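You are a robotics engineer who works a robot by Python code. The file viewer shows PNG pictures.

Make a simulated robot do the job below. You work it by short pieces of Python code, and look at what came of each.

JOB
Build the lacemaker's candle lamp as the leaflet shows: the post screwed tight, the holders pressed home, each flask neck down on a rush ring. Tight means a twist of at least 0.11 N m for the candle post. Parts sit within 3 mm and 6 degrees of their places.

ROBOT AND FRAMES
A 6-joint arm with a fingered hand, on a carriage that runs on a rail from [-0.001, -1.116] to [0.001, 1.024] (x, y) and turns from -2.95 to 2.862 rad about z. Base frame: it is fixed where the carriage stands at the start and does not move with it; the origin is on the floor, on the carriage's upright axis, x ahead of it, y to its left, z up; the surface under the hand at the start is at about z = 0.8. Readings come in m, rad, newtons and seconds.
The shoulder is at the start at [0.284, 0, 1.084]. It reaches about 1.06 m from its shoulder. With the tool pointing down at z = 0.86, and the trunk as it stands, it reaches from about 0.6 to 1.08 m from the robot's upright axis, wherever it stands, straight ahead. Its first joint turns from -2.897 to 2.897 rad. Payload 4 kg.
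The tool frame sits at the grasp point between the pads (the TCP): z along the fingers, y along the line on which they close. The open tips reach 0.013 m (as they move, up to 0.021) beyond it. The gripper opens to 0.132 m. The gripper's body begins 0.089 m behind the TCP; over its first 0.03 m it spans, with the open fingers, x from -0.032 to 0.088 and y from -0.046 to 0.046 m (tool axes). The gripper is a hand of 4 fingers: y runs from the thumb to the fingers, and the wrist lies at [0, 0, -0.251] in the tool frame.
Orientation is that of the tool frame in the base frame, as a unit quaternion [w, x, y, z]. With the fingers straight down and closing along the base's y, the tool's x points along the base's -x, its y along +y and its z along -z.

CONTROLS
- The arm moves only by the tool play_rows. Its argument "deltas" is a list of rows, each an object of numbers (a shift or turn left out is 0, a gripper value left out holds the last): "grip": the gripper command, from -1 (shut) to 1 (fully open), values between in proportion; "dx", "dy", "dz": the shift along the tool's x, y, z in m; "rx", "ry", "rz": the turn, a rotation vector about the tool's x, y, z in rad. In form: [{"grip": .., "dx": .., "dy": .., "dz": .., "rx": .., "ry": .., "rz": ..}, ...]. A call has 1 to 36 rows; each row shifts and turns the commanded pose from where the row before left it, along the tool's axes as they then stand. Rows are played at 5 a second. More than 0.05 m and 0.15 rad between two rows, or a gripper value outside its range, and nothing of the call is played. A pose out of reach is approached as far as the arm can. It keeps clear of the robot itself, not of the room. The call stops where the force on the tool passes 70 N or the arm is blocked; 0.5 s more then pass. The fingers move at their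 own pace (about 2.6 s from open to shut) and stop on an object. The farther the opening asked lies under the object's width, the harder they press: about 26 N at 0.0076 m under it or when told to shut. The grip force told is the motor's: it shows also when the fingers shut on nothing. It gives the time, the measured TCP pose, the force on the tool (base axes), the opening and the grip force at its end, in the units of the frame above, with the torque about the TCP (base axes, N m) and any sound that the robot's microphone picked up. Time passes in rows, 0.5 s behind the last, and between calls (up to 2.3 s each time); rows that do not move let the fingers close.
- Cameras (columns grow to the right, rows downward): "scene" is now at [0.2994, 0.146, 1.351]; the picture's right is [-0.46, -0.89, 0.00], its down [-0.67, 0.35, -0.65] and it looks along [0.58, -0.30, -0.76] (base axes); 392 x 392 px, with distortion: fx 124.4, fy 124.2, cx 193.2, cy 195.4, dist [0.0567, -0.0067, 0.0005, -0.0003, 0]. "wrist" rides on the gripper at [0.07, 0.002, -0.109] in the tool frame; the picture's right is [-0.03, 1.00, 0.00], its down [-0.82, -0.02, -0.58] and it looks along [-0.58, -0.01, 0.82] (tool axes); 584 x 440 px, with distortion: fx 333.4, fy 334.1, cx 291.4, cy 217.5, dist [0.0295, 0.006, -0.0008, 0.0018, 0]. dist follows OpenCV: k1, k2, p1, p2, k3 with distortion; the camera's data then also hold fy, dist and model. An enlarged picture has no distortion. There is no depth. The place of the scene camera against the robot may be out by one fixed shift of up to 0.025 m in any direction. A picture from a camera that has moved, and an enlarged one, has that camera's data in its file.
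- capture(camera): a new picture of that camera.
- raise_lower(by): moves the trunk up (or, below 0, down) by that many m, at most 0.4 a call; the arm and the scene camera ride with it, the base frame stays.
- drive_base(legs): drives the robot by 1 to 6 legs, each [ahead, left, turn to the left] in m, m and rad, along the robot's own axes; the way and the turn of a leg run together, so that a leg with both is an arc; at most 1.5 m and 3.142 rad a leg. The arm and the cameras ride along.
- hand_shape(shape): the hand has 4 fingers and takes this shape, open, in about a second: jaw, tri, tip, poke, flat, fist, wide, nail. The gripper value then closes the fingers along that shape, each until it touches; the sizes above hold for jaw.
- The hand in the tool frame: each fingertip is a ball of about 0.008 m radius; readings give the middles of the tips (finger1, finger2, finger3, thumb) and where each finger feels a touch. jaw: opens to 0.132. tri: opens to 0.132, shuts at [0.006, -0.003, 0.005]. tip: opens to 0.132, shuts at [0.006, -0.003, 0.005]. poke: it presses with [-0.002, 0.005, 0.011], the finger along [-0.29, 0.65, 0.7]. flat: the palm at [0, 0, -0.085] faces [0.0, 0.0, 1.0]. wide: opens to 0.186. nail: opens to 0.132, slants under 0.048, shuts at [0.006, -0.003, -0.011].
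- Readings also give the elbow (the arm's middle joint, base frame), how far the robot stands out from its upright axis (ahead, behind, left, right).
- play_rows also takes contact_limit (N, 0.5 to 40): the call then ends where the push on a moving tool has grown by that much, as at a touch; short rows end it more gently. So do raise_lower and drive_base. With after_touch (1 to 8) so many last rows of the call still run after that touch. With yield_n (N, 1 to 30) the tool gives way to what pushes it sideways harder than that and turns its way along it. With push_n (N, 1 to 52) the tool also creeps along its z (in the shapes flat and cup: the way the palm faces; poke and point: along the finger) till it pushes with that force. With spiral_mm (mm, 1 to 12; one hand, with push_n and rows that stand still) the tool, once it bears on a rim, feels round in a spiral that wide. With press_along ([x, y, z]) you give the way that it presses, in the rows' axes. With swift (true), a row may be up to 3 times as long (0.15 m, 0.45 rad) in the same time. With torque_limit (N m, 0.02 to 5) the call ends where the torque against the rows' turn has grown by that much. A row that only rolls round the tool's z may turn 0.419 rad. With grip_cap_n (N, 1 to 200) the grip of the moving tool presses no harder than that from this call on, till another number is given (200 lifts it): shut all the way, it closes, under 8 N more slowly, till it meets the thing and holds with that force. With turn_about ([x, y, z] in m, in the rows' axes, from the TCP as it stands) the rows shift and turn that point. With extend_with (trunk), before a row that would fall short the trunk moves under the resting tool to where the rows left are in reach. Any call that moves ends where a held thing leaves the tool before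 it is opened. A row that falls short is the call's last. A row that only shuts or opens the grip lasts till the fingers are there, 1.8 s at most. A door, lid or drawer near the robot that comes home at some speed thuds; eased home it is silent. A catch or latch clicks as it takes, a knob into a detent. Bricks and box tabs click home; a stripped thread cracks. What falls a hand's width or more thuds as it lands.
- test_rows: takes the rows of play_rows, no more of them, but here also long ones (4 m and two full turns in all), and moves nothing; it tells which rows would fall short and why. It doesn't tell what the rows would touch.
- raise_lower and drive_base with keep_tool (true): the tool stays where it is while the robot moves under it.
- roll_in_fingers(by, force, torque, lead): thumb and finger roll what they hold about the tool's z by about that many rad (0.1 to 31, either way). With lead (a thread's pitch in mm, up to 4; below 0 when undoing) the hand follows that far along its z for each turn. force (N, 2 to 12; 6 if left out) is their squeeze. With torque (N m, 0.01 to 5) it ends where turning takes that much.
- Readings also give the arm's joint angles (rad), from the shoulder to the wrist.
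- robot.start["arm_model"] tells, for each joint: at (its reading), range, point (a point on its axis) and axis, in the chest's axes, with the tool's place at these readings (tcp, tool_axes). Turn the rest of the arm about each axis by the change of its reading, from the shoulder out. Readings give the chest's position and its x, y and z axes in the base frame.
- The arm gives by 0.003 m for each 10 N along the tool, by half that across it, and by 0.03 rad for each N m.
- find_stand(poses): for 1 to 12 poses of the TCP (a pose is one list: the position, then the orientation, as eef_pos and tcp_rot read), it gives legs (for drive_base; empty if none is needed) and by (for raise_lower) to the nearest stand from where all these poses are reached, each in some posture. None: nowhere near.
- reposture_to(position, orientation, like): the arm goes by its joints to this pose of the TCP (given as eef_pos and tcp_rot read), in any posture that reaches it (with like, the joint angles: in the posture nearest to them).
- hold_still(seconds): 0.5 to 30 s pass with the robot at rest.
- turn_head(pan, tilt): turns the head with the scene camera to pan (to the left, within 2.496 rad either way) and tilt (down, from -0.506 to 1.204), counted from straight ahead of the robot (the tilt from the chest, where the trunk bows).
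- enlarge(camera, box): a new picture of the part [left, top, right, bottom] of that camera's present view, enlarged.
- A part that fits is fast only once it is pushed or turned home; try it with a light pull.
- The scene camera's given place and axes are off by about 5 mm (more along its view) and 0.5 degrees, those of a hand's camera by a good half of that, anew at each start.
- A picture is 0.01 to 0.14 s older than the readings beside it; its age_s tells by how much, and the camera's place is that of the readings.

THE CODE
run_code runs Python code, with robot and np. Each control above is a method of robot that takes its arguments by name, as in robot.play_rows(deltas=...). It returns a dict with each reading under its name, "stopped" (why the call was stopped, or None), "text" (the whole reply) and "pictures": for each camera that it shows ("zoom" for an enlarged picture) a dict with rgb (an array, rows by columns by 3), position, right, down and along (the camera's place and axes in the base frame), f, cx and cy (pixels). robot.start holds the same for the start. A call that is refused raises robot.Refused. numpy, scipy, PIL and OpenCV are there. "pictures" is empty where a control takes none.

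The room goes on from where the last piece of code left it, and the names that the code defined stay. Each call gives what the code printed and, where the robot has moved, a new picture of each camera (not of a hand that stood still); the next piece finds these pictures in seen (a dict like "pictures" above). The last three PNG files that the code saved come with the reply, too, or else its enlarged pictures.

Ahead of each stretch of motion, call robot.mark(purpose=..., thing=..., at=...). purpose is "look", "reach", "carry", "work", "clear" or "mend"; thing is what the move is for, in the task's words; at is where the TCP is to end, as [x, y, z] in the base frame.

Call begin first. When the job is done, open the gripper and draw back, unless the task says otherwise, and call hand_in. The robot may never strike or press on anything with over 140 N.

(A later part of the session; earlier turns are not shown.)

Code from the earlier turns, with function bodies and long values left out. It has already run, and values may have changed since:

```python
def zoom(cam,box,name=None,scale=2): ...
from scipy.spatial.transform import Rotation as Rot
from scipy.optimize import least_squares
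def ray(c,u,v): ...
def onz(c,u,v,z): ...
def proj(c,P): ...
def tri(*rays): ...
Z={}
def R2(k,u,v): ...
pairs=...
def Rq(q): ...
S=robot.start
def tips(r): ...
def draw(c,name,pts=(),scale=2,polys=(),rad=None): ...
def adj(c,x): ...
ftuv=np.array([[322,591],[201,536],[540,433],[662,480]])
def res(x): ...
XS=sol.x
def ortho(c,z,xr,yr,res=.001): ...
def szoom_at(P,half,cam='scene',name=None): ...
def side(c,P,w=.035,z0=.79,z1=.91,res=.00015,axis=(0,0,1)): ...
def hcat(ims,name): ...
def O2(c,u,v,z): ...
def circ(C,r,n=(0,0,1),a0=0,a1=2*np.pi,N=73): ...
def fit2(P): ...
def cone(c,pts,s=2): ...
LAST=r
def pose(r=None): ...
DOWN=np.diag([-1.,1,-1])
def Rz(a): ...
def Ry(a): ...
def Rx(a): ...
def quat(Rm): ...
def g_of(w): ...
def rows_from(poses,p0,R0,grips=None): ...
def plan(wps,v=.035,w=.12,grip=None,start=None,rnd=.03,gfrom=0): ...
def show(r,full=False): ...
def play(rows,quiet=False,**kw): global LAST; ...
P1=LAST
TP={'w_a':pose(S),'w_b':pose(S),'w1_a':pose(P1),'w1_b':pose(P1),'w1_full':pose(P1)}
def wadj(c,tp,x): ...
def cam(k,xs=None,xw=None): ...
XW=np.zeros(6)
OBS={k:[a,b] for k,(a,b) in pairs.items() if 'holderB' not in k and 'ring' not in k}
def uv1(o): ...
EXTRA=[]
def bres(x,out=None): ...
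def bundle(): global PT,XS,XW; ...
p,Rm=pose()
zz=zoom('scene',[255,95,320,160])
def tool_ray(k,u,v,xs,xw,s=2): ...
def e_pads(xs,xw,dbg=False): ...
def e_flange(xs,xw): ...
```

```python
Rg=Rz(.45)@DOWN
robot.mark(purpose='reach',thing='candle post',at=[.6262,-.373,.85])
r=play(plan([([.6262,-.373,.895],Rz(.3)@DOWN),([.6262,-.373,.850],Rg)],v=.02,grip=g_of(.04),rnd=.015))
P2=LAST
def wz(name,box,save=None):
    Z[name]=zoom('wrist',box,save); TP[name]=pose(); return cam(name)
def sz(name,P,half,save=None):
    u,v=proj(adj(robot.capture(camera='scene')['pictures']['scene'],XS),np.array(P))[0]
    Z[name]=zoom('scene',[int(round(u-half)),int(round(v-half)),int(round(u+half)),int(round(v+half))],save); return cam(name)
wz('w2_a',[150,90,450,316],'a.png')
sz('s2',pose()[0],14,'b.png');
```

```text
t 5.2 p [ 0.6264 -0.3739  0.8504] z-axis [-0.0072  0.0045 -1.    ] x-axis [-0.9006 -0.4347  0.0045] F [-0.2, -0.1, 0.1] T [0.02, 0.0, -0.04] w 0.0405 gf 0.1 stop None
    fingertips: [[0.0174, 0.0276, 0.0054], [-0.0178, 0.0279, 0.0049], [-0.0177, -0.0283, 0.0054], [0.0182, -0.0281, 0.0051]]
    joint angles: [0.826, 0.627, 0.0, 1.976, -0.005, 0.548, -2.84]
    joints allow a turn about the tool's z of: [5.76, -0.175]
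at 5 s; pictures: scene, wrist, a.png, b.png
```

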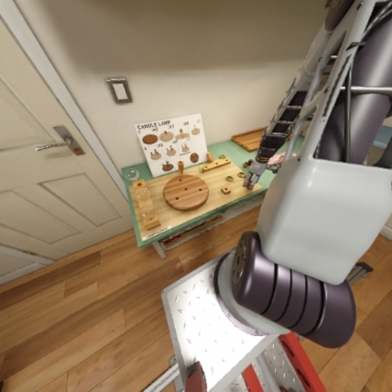

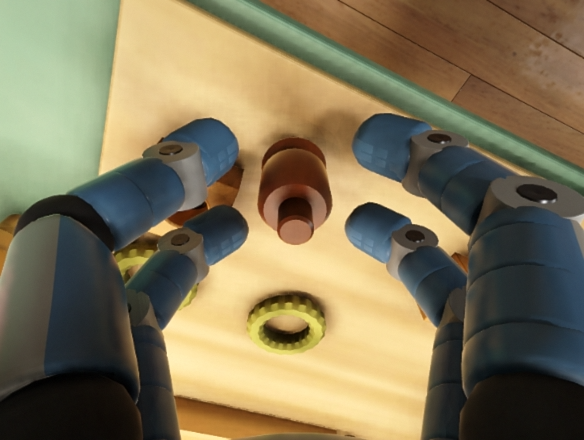

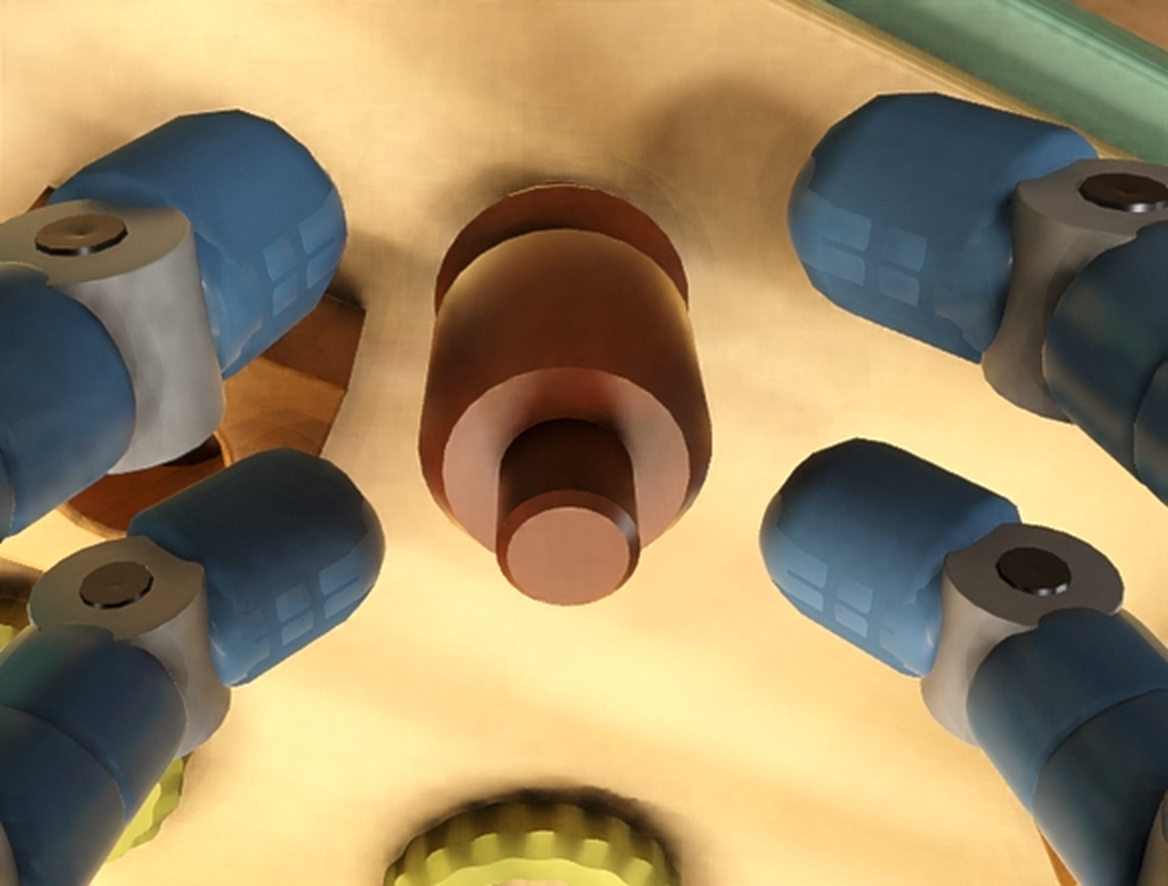

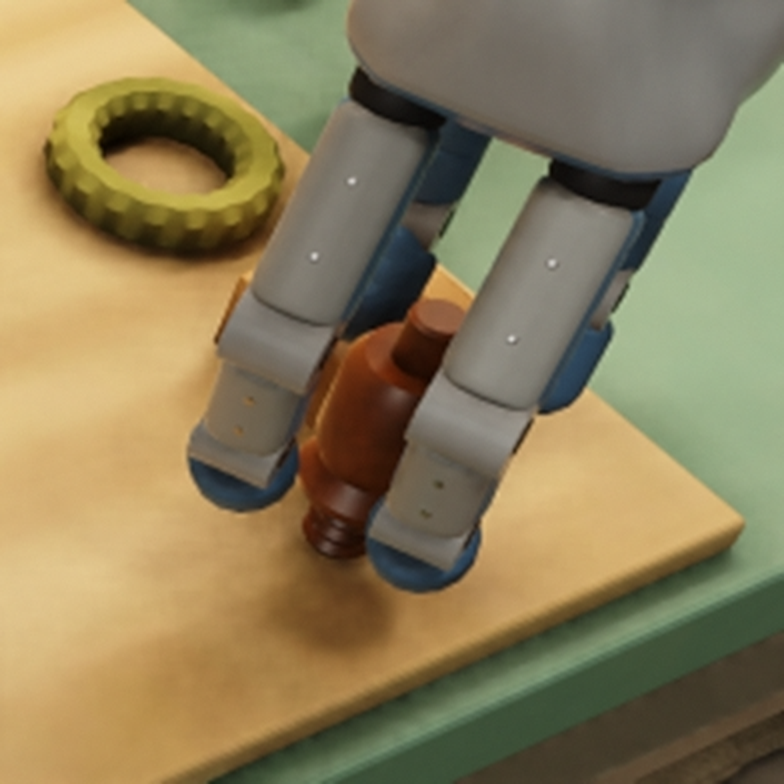

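```python
OBS['post top']+= [('w2_a',568,553),('s2',435,316)]
def e_scr(xs,xw,dbg=False):
    p,Rm=pose(P2); r=[]
    for (a,b) in[((552,263),(351,181)),((511,339),(314,256)),((438,485),(249,400)),((426,514),(238,430))]:
        # midpoint of the pair must lie in tool plane x=0 at y~0.05
        rr=[ray(cam('s2',xs,xw),(u+.5)/2-.5,(v+.5)/2-.5) for u,v in(a,b)]
        q=[]
        for o,d in rr:
            o=Rm.T@(o-p); d=Rm.T@d; q.append(o+d*(.06-o[1])/d[1])
        if dbg: print(q)
        r.append((q[0][0]+q[1][0])/2/.002)
    return r
e_scr(XS,XW,True)
bundle(); e_scr(XS,XW,True)
p,Rm=pose(); print('post top in tool',Rm.T@(PT['post top'][0]-p), 'post at grip height',Rm.T@(PT['post top'][0]-[0,0,.024]-p))
```

```text
[array([ 0.0186,  0.06  , -0.0858]), array([-0.0177,  0.06  , -0.0858])]
[array([ 0.0181,  0.06  , -0.0676]), array([-0.0185,  0.06  , -0.0677])]
[array([ 0.0179,  0.06  , -0.0307]), array([-0.0192,  0.06  , -0.0312])]
[array([ 0.0182,  0.06  , -0.0233]), array([-0.0189,  0.06  , -0.0234])]
XS [ 0.0088  0.0031 -0.0008  0.0048  0.0046  0.009 ] XW [-0.004  -0.0015  0.0005  0.0007  0.0004 -0.001 ] cost 19.41235272387783
post top [ 0.6267 -0.3729  0.8706] [0.9  0.46 0.53 1.24 0.42]
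blk hole [ 0.6655 -0.4116  0.8264] [0.56 0.17 0.73]
holderA top [ 0.7361 -0.4945  0.8851] [0.25 0.25]
rackhole1 [ 0.8932 -0.4121  0.8302] [0.24 0.26 0.02]
rackhole2 [ 0.8929 -0.3262  0.8306] [0.33 0.1  0.39]
rackhole3 [ 0.893  -0.2404  0.8306] [0.1  0.3  0.36]
rackcorner [ 0.8736 -0.4375  0.8302] [0.16 0.12 0.23]
rackcornerb [ 0.8724 -0.4372  0.8073] [0.39 0.45 0.07]
blk c1 [ 0.6454 -0.4316  0.8265] [0.15 0.15]
blk c2 [ 0.6454 -0.3916  0.827 ] [0.13 0.13]
blk c3 [ 0.6851 -0.3916  0.8272] [0.48 0.09 0.46]
blk c4 [ 0.685  -0.4317  0.8278] [0.28 0.08 0.22]
[array([ 0.0189,  0.06  , -0.0864]), array([-0.0174,  0.06  , -0.0864])]
[array([ 0.0184,  0.06  , -0.0682]), array([-0.0182,  0.06  , -0.0682])]
[array([ 0.0182,  0.06  , -0.0313]), array([-0.0189,  0.06  , -0.0317])]
[array([ 0.0185,  0.06  , -0.0238]), array([-0.0186,  0.06  , -0.0239])]
post top in tool [-0.0007  0.0009 -0.0202] post at grip height [-0.0008  0.0007  0.0038]
at 5 s; pictures: none, as the robot has not moved
```

```python
rows=rows_from([(np.array([.6268,-.3730,.850]),Rg)],*pose())
rows[0]['grip']=-1
r=play(rows+[dict(grip=-1)]*5,grip_cap_n=12)
P3=LAST
wz('w3_a',[150,90,450,316],'a.png')
sz('s3',pose()[0],14,'b.png');
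```

```text
t 6.9 p [ 0.6269 -0.3737  0.8507] z-axis [ 0.  0. -1.] x-axis [-0.9014 -0.4329 -0.    ] F [-0.3, -0.3, 0.4] T [0.0, 0.01, -0.03] w 0.001 gf 0.0 stop None
    mean force: [0.29, 0.08, -0.24]
    fingertips: [[0.0184, 0.0098, 0.0044], [-0.0173, 0.0104, 0.005], [-0.0182, -0.0069, 0.0057], [0.0174, -0.0075, 0.0053]]
    touch: [[0.0121, 0.0071, 0.0049], [-0.011, 0.0055, 0.0047], [-0.0122, -0.0033, 0.0064], [0.0126, -0.004, 0.0053]]
    joint angles: [0.826, 0.625, 0.0, 1.984, 0.0, 0.534, -2.843]
    joints allow a turn about the tool's z of: [5.76, -0.175]
at 7 s; pictures: scene, wrist, a.png, b.png
```

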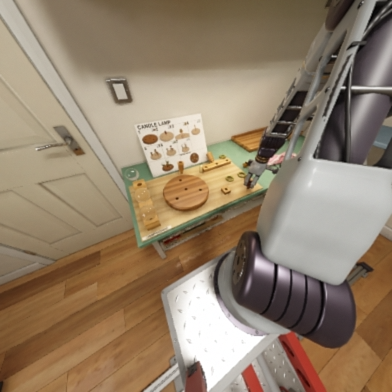

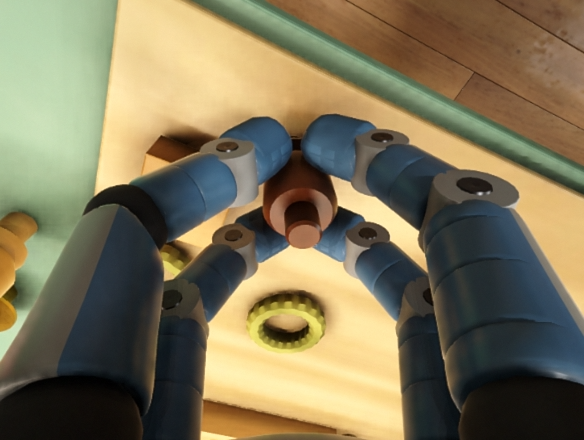

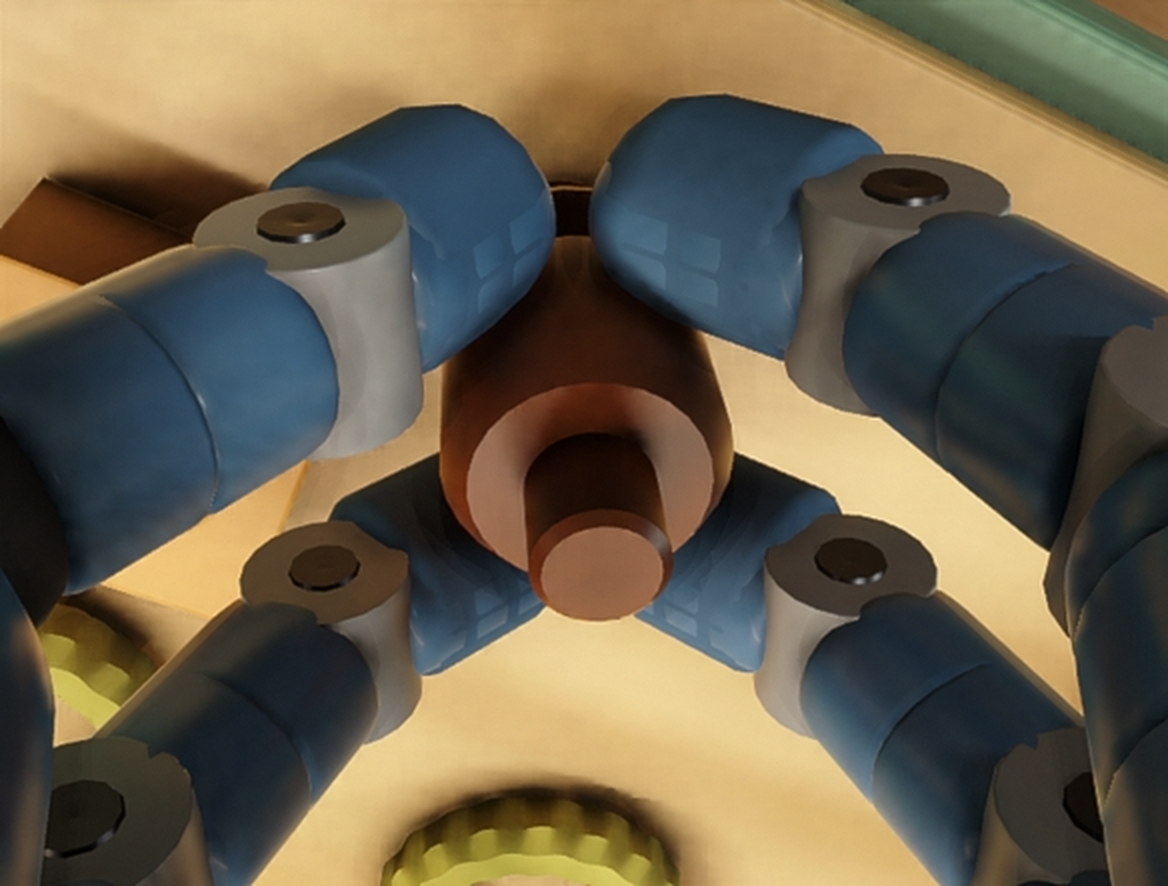

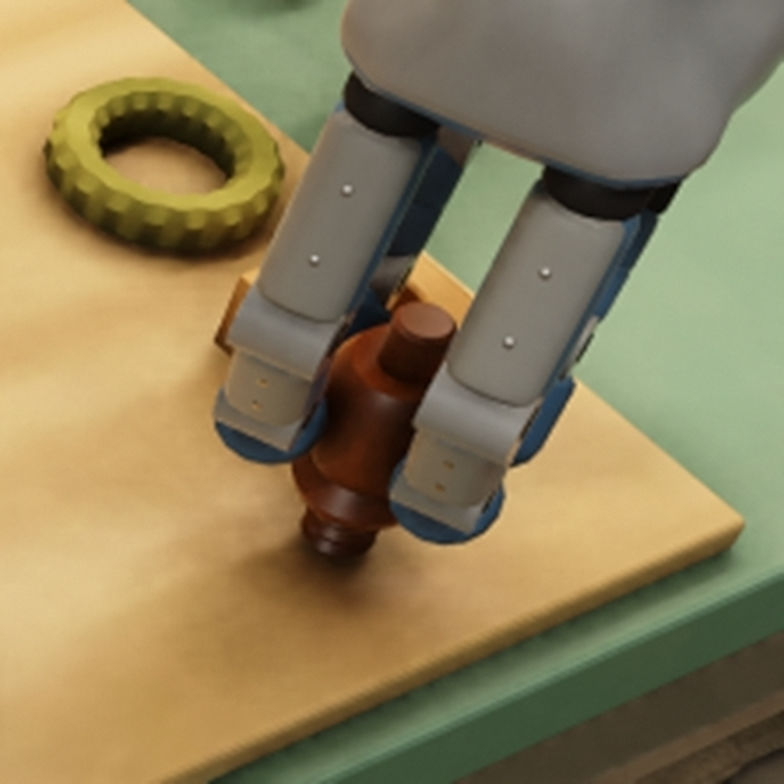

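```python
r=robot.capture(camera='wrist'); print(r['text'])
r=play([dict(grip=-1)]*2)
```

```text
taken
t 7.5 p [ 0.6269 -0.3737  0.8506] z-axis [ 0.  0. -1.] x-axis [-0.9014 -0.4329 -0.    ] F [0.0, -0.5, 0.3] T [-0.01, 0.0, 0.01] w 0.0 gf 11.9 stop None
    mean force: [-0.08, -0.34, 0.17]
    fingertips: [[0.0187, 0.0048, 0.003], [-0.0188, 0.0071, 0.0044], [-0.0181, -0.0039, 0.0048], [0.0193, -0.0046, 0.0039]]
    joint angles: [0.826, 0.625, 0.0, 1.984, 0.0, 0.534, -2.843]
    joints allow a turn about the tool's z of: [5.76, -0.175]
at 8 s; pictures: scene, wrist
```

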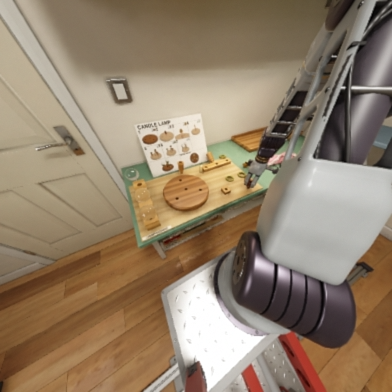

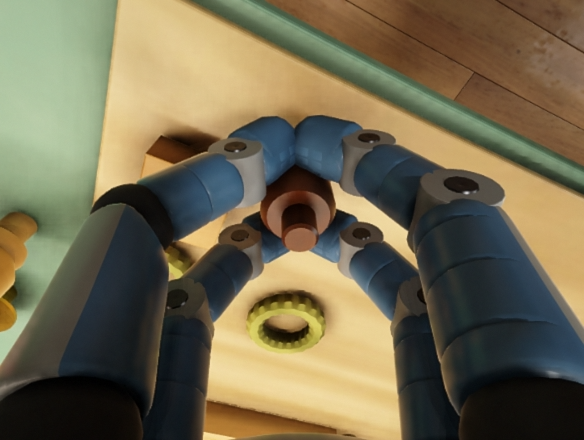

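```python
print(LAST['text']); print(LAST.keys())
P4=LAST
wz('w4_a',[150,90,450,316],'a.png')
sz('s4',pose()[0],14,'b.png');
```

```text
t: 7.5
eef_pos: [0.6269, -0.3737, 0.8506]
tcp_rot: [0.0, -0.222, 0.975, 0.0]
ft_force: [0.0, -0.5, 0.3]
mean force: [-0.08, -0.34, 0.17]
ft_torque: [-0.01, 0.0, 0.01]
width: 0.0
gripper_force: 11.9
shape: tip
fingertips: [[0.0187, 0.0048, 0.003], [-0.0188, 0.0071, 0.0044], [-0.0181, -0.0039, 0.0048], [0.0193, -0.0046, 0.0039]]
joint angles: [0.826, 0.625, 0.0, 1.984, 0.0, 0.534, -2.843]
elbow: [0.4729, -0.2094, 1.4059]
joints allow a turn about the tool's z of: [5.76, -0.175]
trunk travel left (down, up): [-0.4, 0.228]
robot x, y, heading: [0.0019, 0.001, 0.002]
stands out: [0.69, 0.3, 1.254, 1.346]
chest position: [0.2841, 0.0004, 1.0842]
chest axes: [[1.0, 0.0, 0.0], [0.0, 1.0, 0.0], [0.0, 0.0, 1.0]]
head pan, tilt: [-0.475, 0.859]
dict_keys(['stopped', 'text', 't', 'eef_pos', 'tcp_rot', 'ft_force', 'mean force', 'ft_torque', 'width', 'gripper_force', 'shape', 'fingertips', 'joint angles', 'elbow', "joints allow a turn about the tool's z of", 'trunk travel left (down, up)', 'robot x, y, heading', 'stands out', 'chest position', 'chest axes', 'head pan, tilt', 'pictures'])
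at 8 s; pictures: a.png, b.png
```

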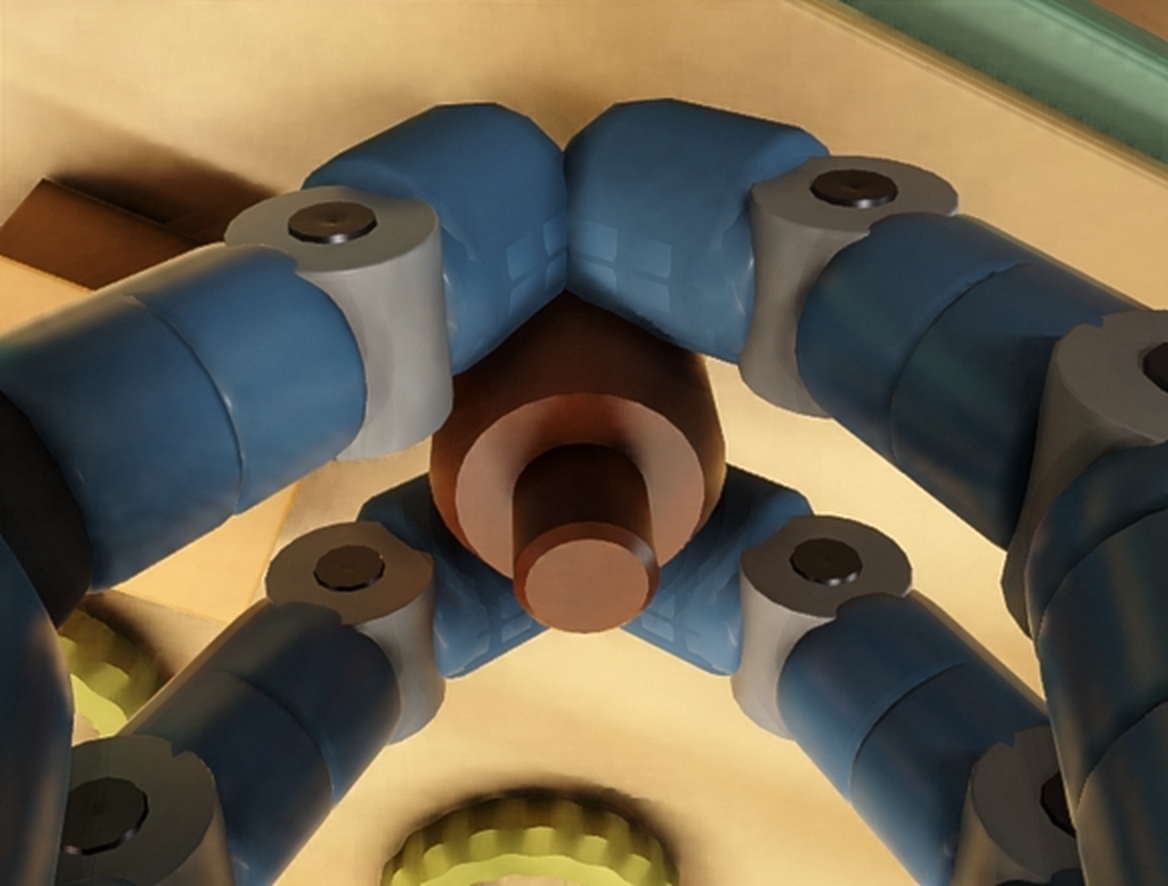

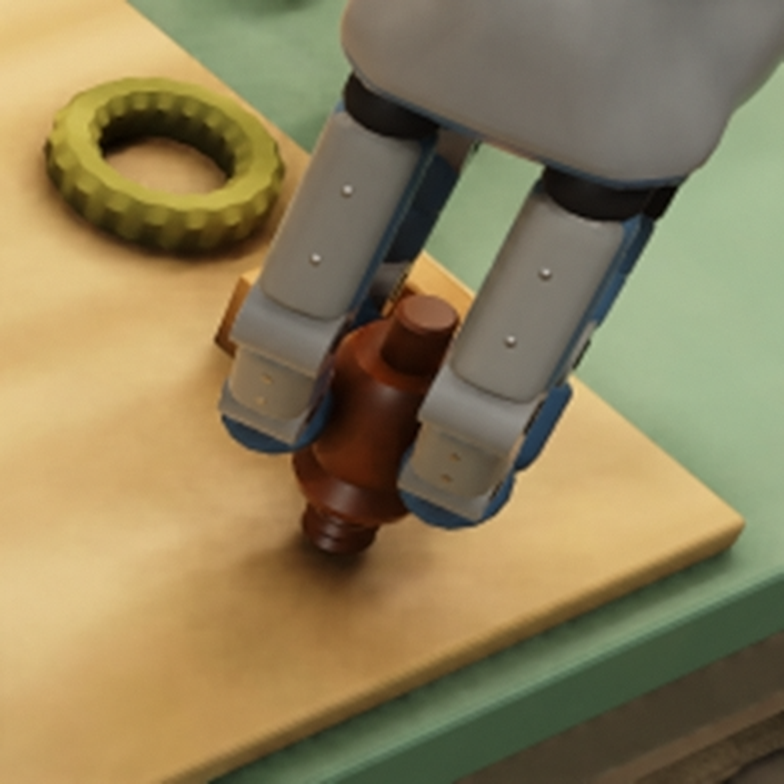

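```python
Ptop,e=tri(ray(cam('w4_a'),*uv1((0,587,585))),ray(cam('s4'),*uv1((0,426,311)))); p,Rm=pose(); print('top in tool',Rm.T@(Ptop-p),e)
robot.mark(purpose='carry',thing='candle post',at=[.755,-.031,.885])
Rb=Rz(1.2)@DOWN
rows=plan([([.627,-.3737,.92],Rg),([.755,-.031,.975],Rb)],v=.035)
print(robot.test_rows(deltas=rows)['text'])
r=play(rows); P5=LAST
wz('w5_full',[0,0,584,440])
wz('w5_a',[150,40,450,266],'a.png')
sz('s5',pose()[0]+[0,0,-.01],12,'b.png'); sz('s5b',[.755,-.03,.84],26,'c.png');
```

```text
top in tool [-0.0026  0.0034 -0.0233] [0.0007744858438639739, 0.0007744858438639243]
every row is in reach
fingertips at the last pose, as now bent (base frame): [[0.742, -0.043, 0.97], [0.753, -0.008, 0.97], [0.763, -0.012, 0.969], [0.751, -0.047, 0.97]]
t 11.0 p [ 0.7541 -0.0272  0.9717] z-axis [ 0.0023 -0.0033 -1.    ] x-axis [-0.3599 -0.933   0.0023] F [0.4, -0.9, -0.2] T [-0.02, 0.02, 0.03] w 0.0 gf 11.4 stop None
    fingertips: [[0.0187, 0.0048, 0.003], [-0.0188, 0.0071, 0.0044], [-0.0181, -0.0039, 0.0048], [0.0193, -0.0046, 0.0039]]
    joint angles: [0.058, 0.347, 0.0, 2.037, -0.003, 0.756, -2.829]
    joints allow a turn about the tool's z of: [5.76, -0.175]
at 11 s; pictures: scene, wrist, a.png, b.png, c.png
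```

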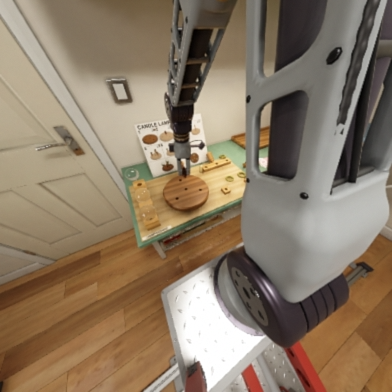

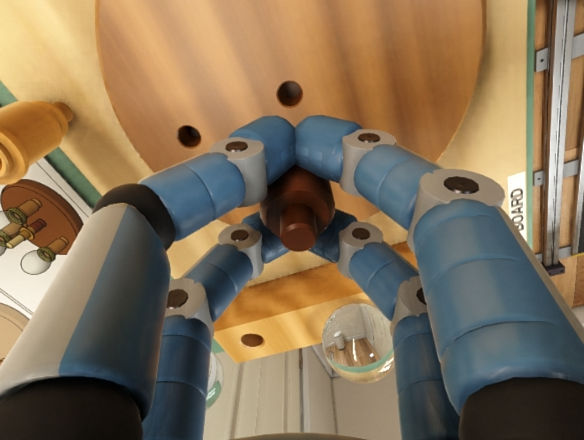

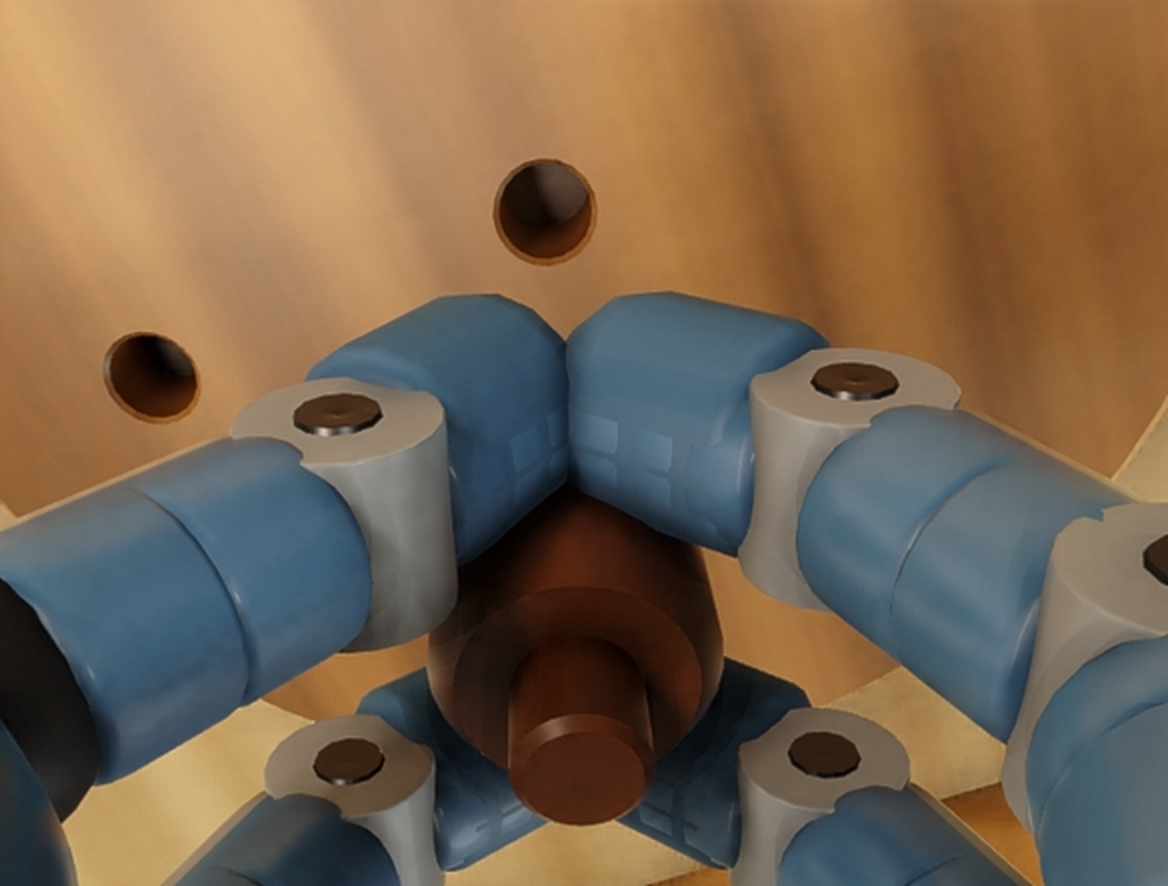

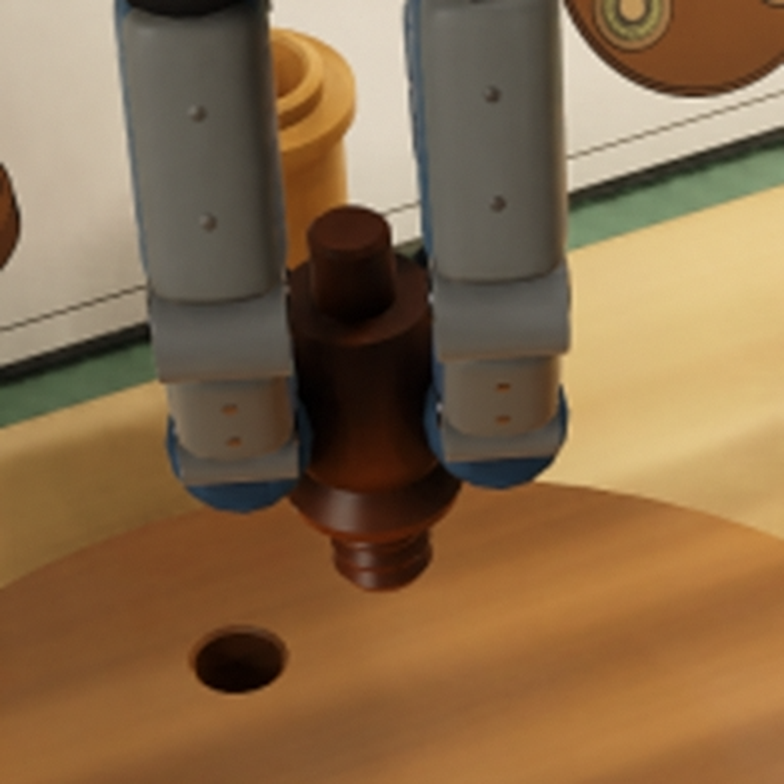

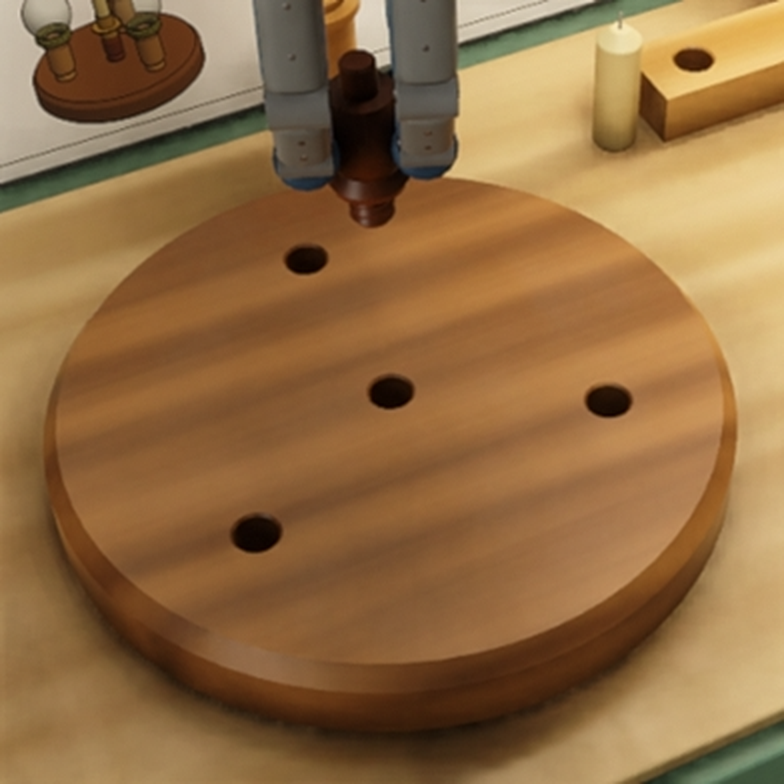

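```python
OBS['h0']=[('w5_a',545,211),('s5b',391,391),('s_base',391,378)]
OBS['hfar']=[('w5_a',152,377),('s5',239,658),('s_base',312,254)]
def e_scr2(xs,xw,dbg=False):
    # same screws seen in three poses: triangulate in the tool frame
    r=[]
    for nm,ob in {'f1a':[('s2',P2,552,263),('s4',P4,545,273),('s5',P5,491,94)],'f2a':[('s2',P2,351,181),('s4',P4,347,190),('s5',P5,197,113)],
                  'f1b':[('s4',P4,510,341),('s5',P5,498,203)],'f2b':[('s4',P4,315,259),('s5',P5,208,222)]}.items():
        rs=[]
        for k,PP,u,v in ob[-2:]:
            o,d=ray(cam(k,xs,xw),(u+.5)/2-.5,(v+.5)/2-.5); p,Rm=pose(PP); rs.append((Rm.T@(o-p),Rm.T@d))
        P,e=tri(*rs)
        if dbg: print(nm,P,e)
        r.append(P[0])
    return [(r[0]+r[1])/2/.001,(r[2]+r[3])/2/.001]
EXTRA[:]=[e_pads,e_flange,e_scr,e_scr2]
bundle(); print(e_scr2(XS,XW,True))
p,Rm=pose()
Ptop,e=tri(ray(cam('w5_a'),*uv1((0,580,777))),ray(cam('s5'),*uv1((0,349,229)))); print('top in tool',Rm.T@(Ptop-p),e)
Psh,e=tri(ray(cam('w5_a'),*uv1((0,577,683))),ray(cam('s5'),*uv1((0,356,297)))); print('sh in tool',Rm.T@(Psh-p),e)
for nm,u,v in[('top',349,229),('bead',373,478),('foot',383,558)]:
    o,d=ray(cam('s5'),*uv1((0,u,v))); o=Rm.T@(o-p); d=Rm.T@d; print(nm,[o+d*(y-o[1])/d[1] for y in(0,.002)])
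for k,uv in[('hR',(608,400)),('hL',(256,533))]: print(k,onz(cam('s5b'),*uv1((0,*uv)),PT['h0'][0][2]))
```

```text
XS [ 0.0086  0.0003 -0.0026  0.0045  0.0035  0.011 ] XW [-0.0043 -0.0016 -0.      0.0006  0.0008 -0.0016] cost 20.641179718019806
post top [ 0.6268 -0.373   0.8714] [0.91 0.52 0.48 1.26 0.41]
blk hole [ 0.6655 -0.4116  0.8273] [0.63 0.09 0.72]
holderA top [ 0.7363 -0.4944  0.8855] [0.27 0.27]
rackhole1 [ 0.8929 -0.4119  0.831 ] [0.19 0.2  0.08]
rackhole2 [ 0.8923 -0.3263  0.8315] [0.26 0.2  0.45]
rackhole3 [ 0.8921 -0.2407  0.8317] [0.21 0.46 0.39]
rackcorner [ 0.8733 -0.4373  0.8309] [0.17 0.16 0.29]
rackcornerb [ 0.8722 -0.437   0.8081] [0.38 0.46 0.11]
blk c1 [ 0.6455 -0.4316  0.8273] [0.03 0.03]
blk c2 [ 0.6454 -0.3917  0.8277] [0.08 0.08]
blk c3 [ 0.6851 -0.3916  0.8281] [0.43 0.05 0.44]
blk c4 [ 0.6851 -0.4316  0.8286] [0.2  0.05 0.15]
h0 [ 0.7545 -0.0303  0.8435] [0.02 0.23 0.22]
hfar [ 0.8356 -0.0303  0.8433] [0.18 0.15 0.03]
f1a [ 0.0182  0.0496 -0.0779] [0.000317837831280045, 0.0003178378312799816]
f2a [-0.0184  0.0487 -0.0772] [0.00022143623024223306, 0.00022143623024222813]
f1b [ 0.0183  0.053  -0.064 ] [0.0002721716178974064, 0.0002721716178974023]
f2b [-0.0184  0.0518 -0.0629] [0.0003306671089613265, 0.00033066710896134373]
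[np.float64(-0.12767752968943086), np.float64(-0.043081255963361986)]
top in tool [-0.0013  0.0026 -0.0247] [0.0006330866564209546, 0.0006330866564209659]
sh in tool [-0.0008  0.0024 -0.0124] [0.0003176015433041156, 0.00031760154330408064]
top [array([-0.0009,  0.    , -0.0222]), array([-0.0009,  0.002 , -0.0237])]
bead [array([-0.0001,  0.    ,  0.0237]), array([-0.0001,  0.002 ,  0.022 ])]
foot [array([0.0005, 0.    , 0.0397]), array([0.0005, 0.002 , 0.0379])]
hR [ 0.7148 -0.0999  0.8435]
hL [0.7141 0.0395 0.8435]
at 11 s; pictures: none, as the robot has not moved
```

```python
H0=np.array([.7545,-.0303,.8435])
tgt=H0-Rb@np.array([.0005,.0003,0]); tgt[2]=.890
r=play(plan([(tgt,Rb)],v=.022))
p,Rm=pose(); print('err',p-tgt)
sz('s6',H0+[0,0,.02],12,'b.png');
```

```text
t 12.6 p [ 0.7531 -0.0305  0.8919] z-axis [ 0.0039 -0.0022 -1.    ] x-axis [-0.3599 -0.933   0.0006] F [-0.6, -0.1, -0.9] T [0.0, 0.02, 0.01] w 0.0 gf 12.5 stop None
    fingertips: [[0.0187, 0.0048, 0.003], [-0.0188, 0.0071, 0.0044], [-0.0181, -0.0039, 0.0048], [0.0193, -0.0046, 0.0039]]
    joint angles: [0.065, 0.49, 0.0, 2.086, -0.002, 0.562, -2.836]
    joints allow a turn about the tool's z of: [5.76, -0.175]
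err [-0.0019 -0.0006  0.0019]
at 13 s; pictures: scene, wrist, b.png
```

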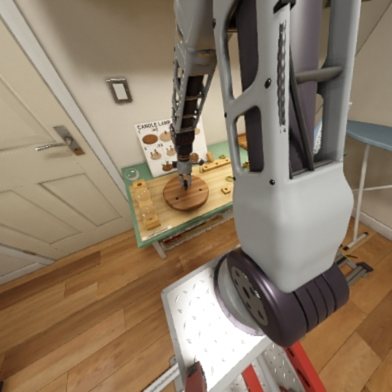

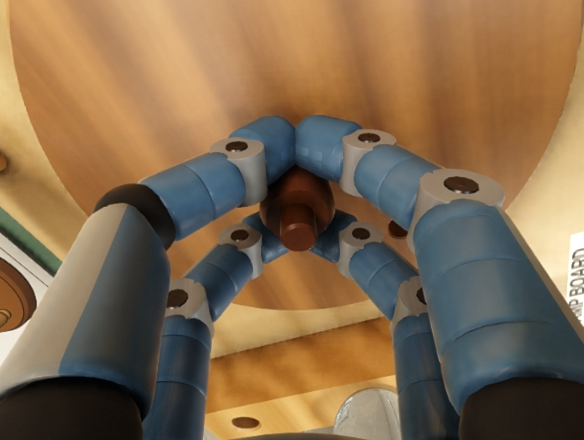

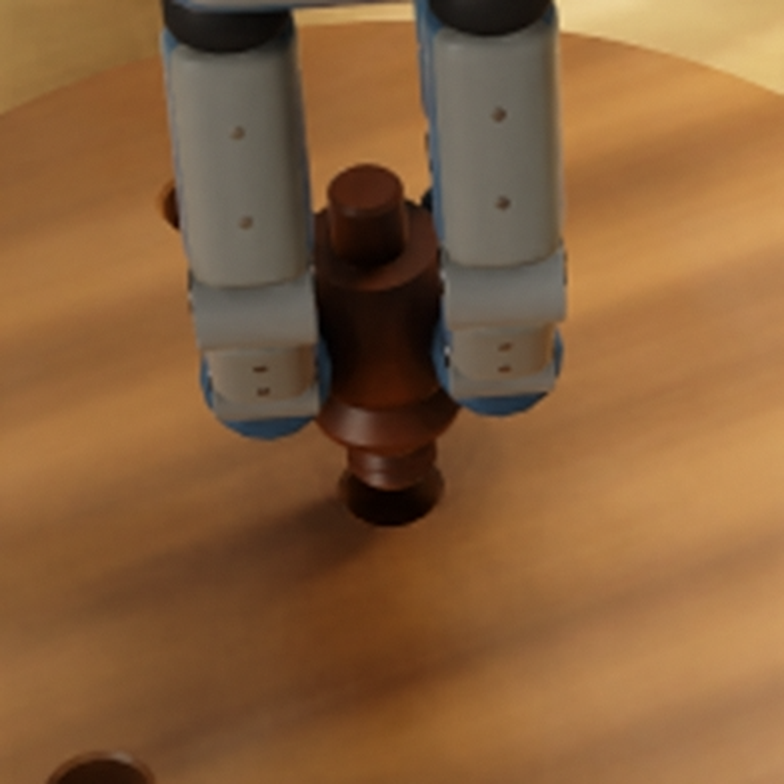

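```python
def camT(c): return np.array(c['position']),np.c_[c['right'],c['down'],c['along']]
est=[]
for PP in(S,P1,P2,P3,P4,P5,LAST):
    p,Rm=pose(PP); o,Rc=camT(PP['pictures']['wrist']); est.append((Rm.T@(o-p),Rm.T@Rc)); print(est[-1][0],Rot.from_matrix(est[0][1].T@est[-1][1]).as_rotvec())
CO=np.mean([e[0] for e in est],0); CR=Rot.from_matrix(np.array([e[1] for e in est])).mean().as_matrix()
def tcp_from(c):
    o,Rc=camT(c); Rm=Rot.from_matrix(Rc).as_matrix()@CR.T; return o-Rm@CO,Rm
def now(): return tcp_from(robot.capture(camera='wrist')['pictures']['wrist'])
for k,PP in[('w1_a',P1),('w2_a',P2),('w4_a',P4),('w5_a',P5)]:
    p,Rm=tcp_from(Z[k]); print(k,p,pose(PP)[0],Rm[:,2],pose(PP)[1][:,2])
p,Rm=now(); print(p,Rm[:,2],pose()[0],pose()[1][:,2])
```

```text
[ 0.0707  0.0021 -0.1099] [-0. -0. -0.]
Traceback (most recent call last):
  File "code25", line 5, in <module>
    p,Rm=pose(PP); o,Rc=camT(PP['pictures']['wrist']); est.append((Rm.T@(o-p),Rm.T@Rc)); print(est[-1][0],Rot.from_matrix(est[0][1].T@est[-1][1]).as_rotvec())
                             ~~~~~~~~~~~~~~^^^^^^^^^
KeyError: 'wrist'
at 13 s; pictures: none, as the robot has not moved
```

```python
est=[]
for k,PP in[('w_a',S),('w1_a',P1),('w2_a',P2),('w3_a',P3),('w4_a',P4),('w5_a',P5)]:
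    p,Rm=pose(PP); o,Rc=camT(Z[k]); est.append((Rm.T@(o-p),Rm.T@Rc)); print(k,est[-1][0],Rot.from_matrix(est[0][1].T@est[-1][1]).as_rotvec())
CO,CR=est[0][0],Rot.from_matrix(est[0][1]).as_matrix()
def tcp_from(c):
    o,Rc=camT(c); Rm=Rot.from_matrix(Rc).as_matrix()@CR.T; return o-Rm@CO,Rm
def now(): return tcp_from(robot.capture(camera='wrist')['pictures']['wrist'])
p,Rm=now(); print(p,Rm[:,2],pose()[0],pose()[1][:,2])
```

```text
w_a [ 0.0707  0.0021 -0.1099] [-0. -0. -0.]
w1_a [ 0.0697  0.0016 -0.1081] [ 0.0004  0.0012 -0.0008]
w2_a [ 0.0696  0.0025 -0.1089] [-0.0015  0.001   0.0024]
w3_a [ 0.0692  0.0034 -0.1085] [-0.0033 -0.0001  0.001 ]
w4_a [ 0.0692  0.0034 -0.1085] [-0.0033 -0.      0.0011]
w5_a [ 0.0704  0.0032 -0.109 ] [-0.0031  0.0008  0.0001]
[ 0.7558 -0.0305  0.8914] [ 0.0049  0.     -1.    ] [ 0.7531 -0.0305  0.8919] [ 0.0039 -0.0022 -1.    ]
at 13 s; pictures: none, as the robot has not moved
```

```python
AM=S['arm_model']
def fk(q,chest=np.array([.284,0,1.084])):
    p=np.array(AM['tcp']); Rm=np.array(AM['tool_axes']).T
    for j in range(6,-1,-1):
        ax=np.array(AM['axis'][j]); 
        if np.linalg.norm(ax)<.5: continue
        Rj=Rot.from_rotvec(ax/np.linalg.norm(ax)*(q[j]-AM['at'][j])).as_matrix(); pt=np.array(AM['point'][j])
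        p=pt+Rj@(p-pt); Rm=Rj@Rm
    return p+chest,Rm
CO=np.array([.07,.0025,-.109]); CR=Rot.from_matrix(np.array([e[1] for e in est])).mean().as_matrix()
Z['w6']=robot.capture(camera='wrist')['pictures']['wrist']; P6=LAST
hist=[(S,np.array([.6168,-.3714,.93]),DOWN,P1,'w1_a'),(P1,np.array([.6262,-.373,.85]),Rg,P2,'w2_a'),(P2,np.array([.6268,-.373,.85]),Rg,P4,'w4_a'),(P4,np.array([.755,-.031,.975]),Rb,P5,'w5_a'),(P5,tgt,Rb,P6,'w6')]
Cp,CRm=fk(AM['at'])
print('start',Cp,pose(S)[0],tcp_from(Z['w_a'])[0],fk(S['joint angles'])[0])
for a,tp_,tR,b,k in hist:
    p,Rm=pose(a); Cp=Cp+CRm@Rm.T@(tp_-p); CRm=CRm@Rm.T@tR
    f=fk(b['joint angles']); c=tcp_from(Z[k])
    print('tgt',tp_,'| dead',(Cp-tp_)*1e3,'read',(pose(b)[0]-tp_)*1e3,'cam',(c[0]-tp_)*1e3,'fk',(f[0]-tp_)*1e3)
    rv=lambda X:Rot.from_matrix(X@tR.T).as_rotvec()*1e3
    print('      rot  dead',rv(CRm),'read',rv(pose(b)[1]),'cam',rv(c[1]),'fk',rv(f[1]))
```

```text
start [ 0.5772 -0.4768  1.1276] [ 0.5776 -0.4779  1.1277] [ 0.5767 -0.4784  1.1285] [ 0.5776 -0.4769  1.128 ]
tgt [ 0.6168 -0.3714  0.93  ] | dead [-0.8257  1.4991  0.0315] read [-1.2  0.4  0.9] cam [-1.1216 -0.4303 -0.1108] fk [-0.0836  0.2322  0.7332]
      rot  dead [1.9999 2.1001 0.0999] read [-2. -2.  0.] cam [-2.1951  0.2349  1.5576] fk [-0.5087 -0.5076 -0.769 ]
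tgt [ 0.6262 -0.373   0.85  ] | dead [ 0.0427  1.4239 -0.9186] read [ 0.2 -0.9  0.4] cam [ 0.4792 -0.6695  0.2494] fk [0.4028 0.4402 0.2812]
      rot  dead [3.9998 4.1002 0.0998] read [ 4.5093  7.1861 -0.2992] cam [ 5.734   8.0662 -1.4442] fk [ 5.0622  8.1906 -2.4916]
tgt [ 0.6268 -0.373   0.85  ] | dead [-0.1565  2.3238 -1.3178] read [ 0.1 -0.7  0.6] cam [0.555  0.4583 0.2037] fk [-0.0201  1.2132 -0.5266]
      rot  dead [-0.5085 -3.0867  0.3938] read [ 0.      0.     -2.2489] cam [ 0.4413 -1.4206 -2.8998] fk [ 0.9581  0.8527 -3.7717]
tgt [ 0.755 -0.031  0.975] | dead [-1.5469  3.4244 -1.7001] read [-0.9  3.8 -3.3] cam [-1.7107  3.7984 -3.2577] fk [-2.0398  3.2691 -2.8844]
      rot  dead [-0.512  -3.0861  2.6428] read [-3.2997 -2.2575  2.6185] cam [-2.1017 -2.7907  3.2694] fk [-2.1133 -1.5976  2.4137]
tgt [ 0.755  -0.0299  0.89  ] | dead [-0.5794 -0.1477  1.5933] read [-1.8608 -0.5573  1.9   ] cam [ 0.941  -1.5708  2.2155] fk [-0.8137 -0.9147  1.9236]
      rot  dead [ 2.7888 -0.825   0.0287] read [-2.171  -3.9073  2.6185] cam [-1.9099 -4.9534  2.0734] fk [-1.2809 -3.642   1.9191]
at 13 s; pictures: none, as the robot has not moved
```

```python
def fuse(r,c):
    a=(np.array(r['eef_pos'],float),Rq(r['tcp_rot'])); f=fk(r['joint angles'],np.array([.284,0,r['chest position'][2]]) if abs(r['chest position'][2]-1.084)>.002 else np.array([.284,0,1.084])); b=tcp_from(c)
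    return (a[0]+b[0]+2*f[0])/4, Rot.from_matrix(np.array([a[1],b[1],f[1],f[1]])).mean().as_matrix()
def setcam(k,tp):
    TP[k]=tp; Z[k]['position']=tp[0]+tp[1]@CO; M=tp[1]@CR
    Z[k]['right'],Z[k]['down'],Z[k]['along']=M[:,0],M[:,1],M[:,2]
for PP,ks in[(S,['w_a','w_b']),(P1,['w1_a','w1_b','w1_full','w1_f','w1_r','w1_l']),(P2,['w2_a']),(P3,['w3_a']),(P4,['w4_a']),(P5,['w5_a','w5_full']),(P6,['w6'])]:
    tp=fuse(PP,Z[ks[0]]); PP['fused']=tp
    for k in ks: setcam(k,tp)
def pose(r=None):
    r=r or LAST
    if 'fused' not in r: r['fused']=fuse(r,robot.capture(camera='wrist')['pictures']['wrist'])
    return r['fused'][0].copy(),r['fused'][1].copy()
def tips(r=None):
    r=r or LAST; p,Rm=pose(r); return p+np.array(r['fingertips'])@Rm.T
def wz(name,box,save=None):
    Z[name]=zoom('wrist',box,save); setcam(name,pose()); return cam(name)
bundle(); print(pose()[0])
```

```text
XS [ 0.0119  0.0007 -0.0037  0.0033  0.0031  0.0065] XW [-0.0043 -0.0022 -0.0001  0.0018  0.0012 -0.0008] cost 17.04789095385093
post top [ 0.6272 -0.3732  0.8721] [0.76 0.44 0.38 0.8  0.55]
blk hole [ 0.6657 -0.4118  0.8285] [0.57 0.11 0.68]
holderA top [ 0.7357 -0.4943  0.8869] [0.16 0.16]
rackhole1 [ 0.8916 -0.4125  0.8329] [0.22 0.23 0.04]
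rackhole2 [ 0.8913 -0.3272  0.8332] [0.3  0.05 0.33]
rackhole3 [ 0.8915 -0.242   0.8332] [0.07 0.21 0.23]
rackcorner [ 0.8721 -0.4377  0.8328] [0.13 0.09 0.2 ]
rackcornerb [ 0.8709 -0.4375  0.8101] [0.39 0.47 0.09]
blk c1 [ 0.6457 -0.4317  0.8284] [0.11 0.11]
blk c2 [ 0.6457 -0.3919  0.8289] [0.07 0.07]
blk c3 [ 0.6852 -0.3919  0.8293] [0.42 0.11 0.47]
blk c4 [ 0.6851 -0.4318  0.8299] [0.25 0.07 0.23]
h0 [ 0.755  -0.0315  0.8454] [0.06 0.21 0.25]
hfar [ 0.8353 -0.0317  0.8456] [0.07 0.1  0.03]
[ 0.7543 -0.0309  0.892 ]
at 13 s; pictures: none, as the robot has not moved
```

```python
H0=np.array([.755,-.0313,.8453])
tgt=np.array([.7553,-.0308,.887])
ps=[(tgt,Rb)]+[(tgt-[0,0,.002*i],Rb) for i in range(1,10)]
r=play(rows_from(ps,*pose()),contact_limit=4); print(pose()[0])
sz('s7',H0+[0,0,.02],12,'b.png');
```

```text
t 14.4 p [ 0.7554 -0.031   0.8805] z-axis [-0.0045  0.0033 -1.    ] x-axis [-0.3595 -0.9331 -0.0015] F [0.4, -0.9, -2.3] T [0.06, 0.03, -0.02] w 0.0 gf 12.5 stop stopped in row 6: the force on the tool changed by as much as was asked; the commanded pose now lies on the row's line, as far along as the tool got
    fingertips: [[0.0187, 0.0048, 0.003], [-0.0182, 0.0064, 0.0037], [-0.0181, -0.0039, 0.0048], [0.0193, -0.0046, 0.0039]]
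    joint angles: [0.066, 0.517, 0.0, 2.08, 0.005, 0.55, -2.845]
    joints allow a turn about the tool's z of: [5.76, -0.175]
    stopped in row 6: the force on the tool changed by as much as was asked; the commanded pose now lies on the row's line, as far along as the tool got
[ 0.7554 -0.031   0.8805]
at 14 s; pictures: scene, wrist, b.png
```

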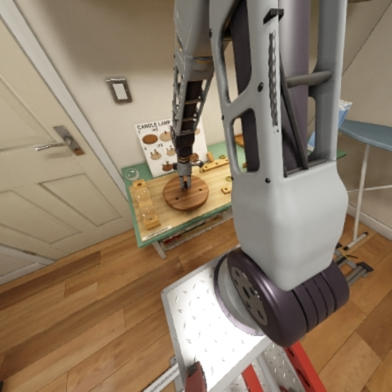

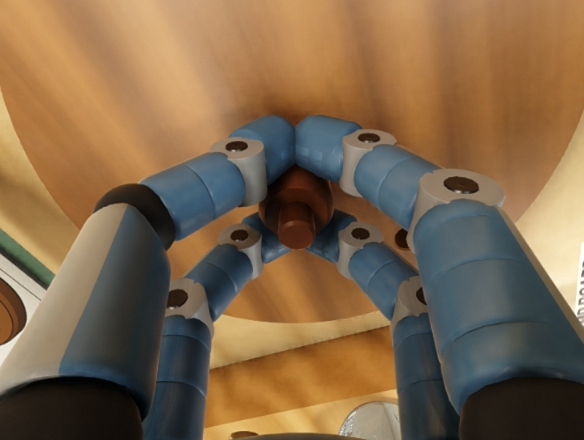

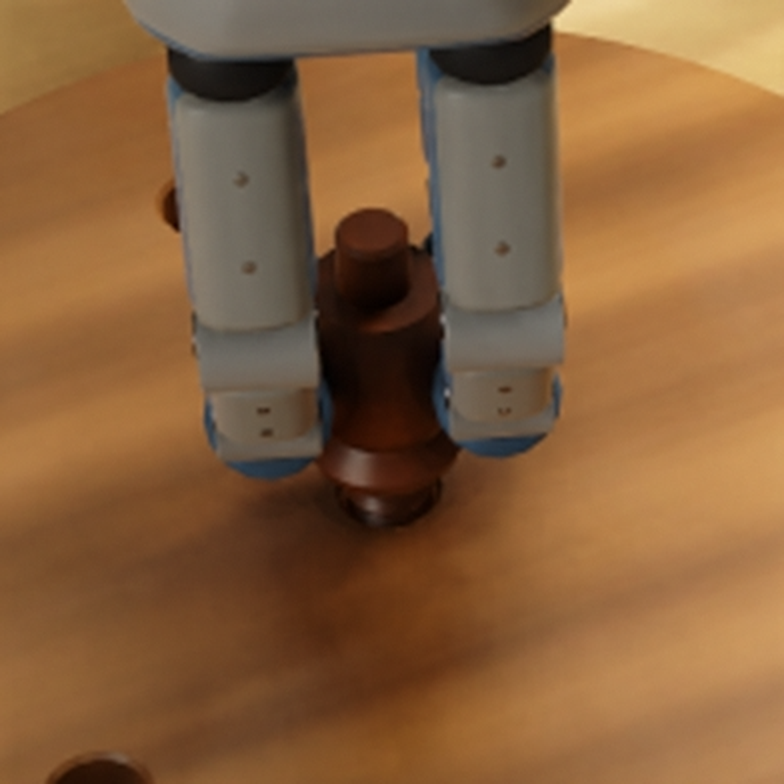

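```python
robot.mark(purpose='work',thing='candle post',at=[.755,-.031,.872])
z0=pose()[0][2]
r=play([dict(rz=.1)]+[dict(rz=.25)]*12,push_n=3,torque_limit=.08); print(pose()[0],pose()[0][2]-z0)
sz('s8',H0+[0,0,.02],12,'b.png'); wz('w8',[150,90,450,316],'a.png');
```

```text
t 17.4 p [ 0.755  -0.0308  0.8781] z-axis [-0.0022  0.002  -1.    ] x-axis [0.3245 0.9459 0.0012] F [0.2, -5.2, 2.3] T [-0.05, 0.0, -0.01] w 0.0 gf 12.0 stop None
    fingertips: [[0.0187, 0.0048, 0.003], [-0.018, 0.0071, 0.0038], [-0.0181, -0.0039, 0.0048], [0.0193, -0.0046, 0.0039]]
    joint angles: [0.066, 0.522, 0.0, 2.082, 0.003, 0.539, 0.262]
    joints allow a turn about the tool's z of: [2.618, -3.142]
[ 0.755  -0.0308  0.8781] -0.0023967429429714304
at 17 s; pictures: scene, wrist, b.png, a.png
```

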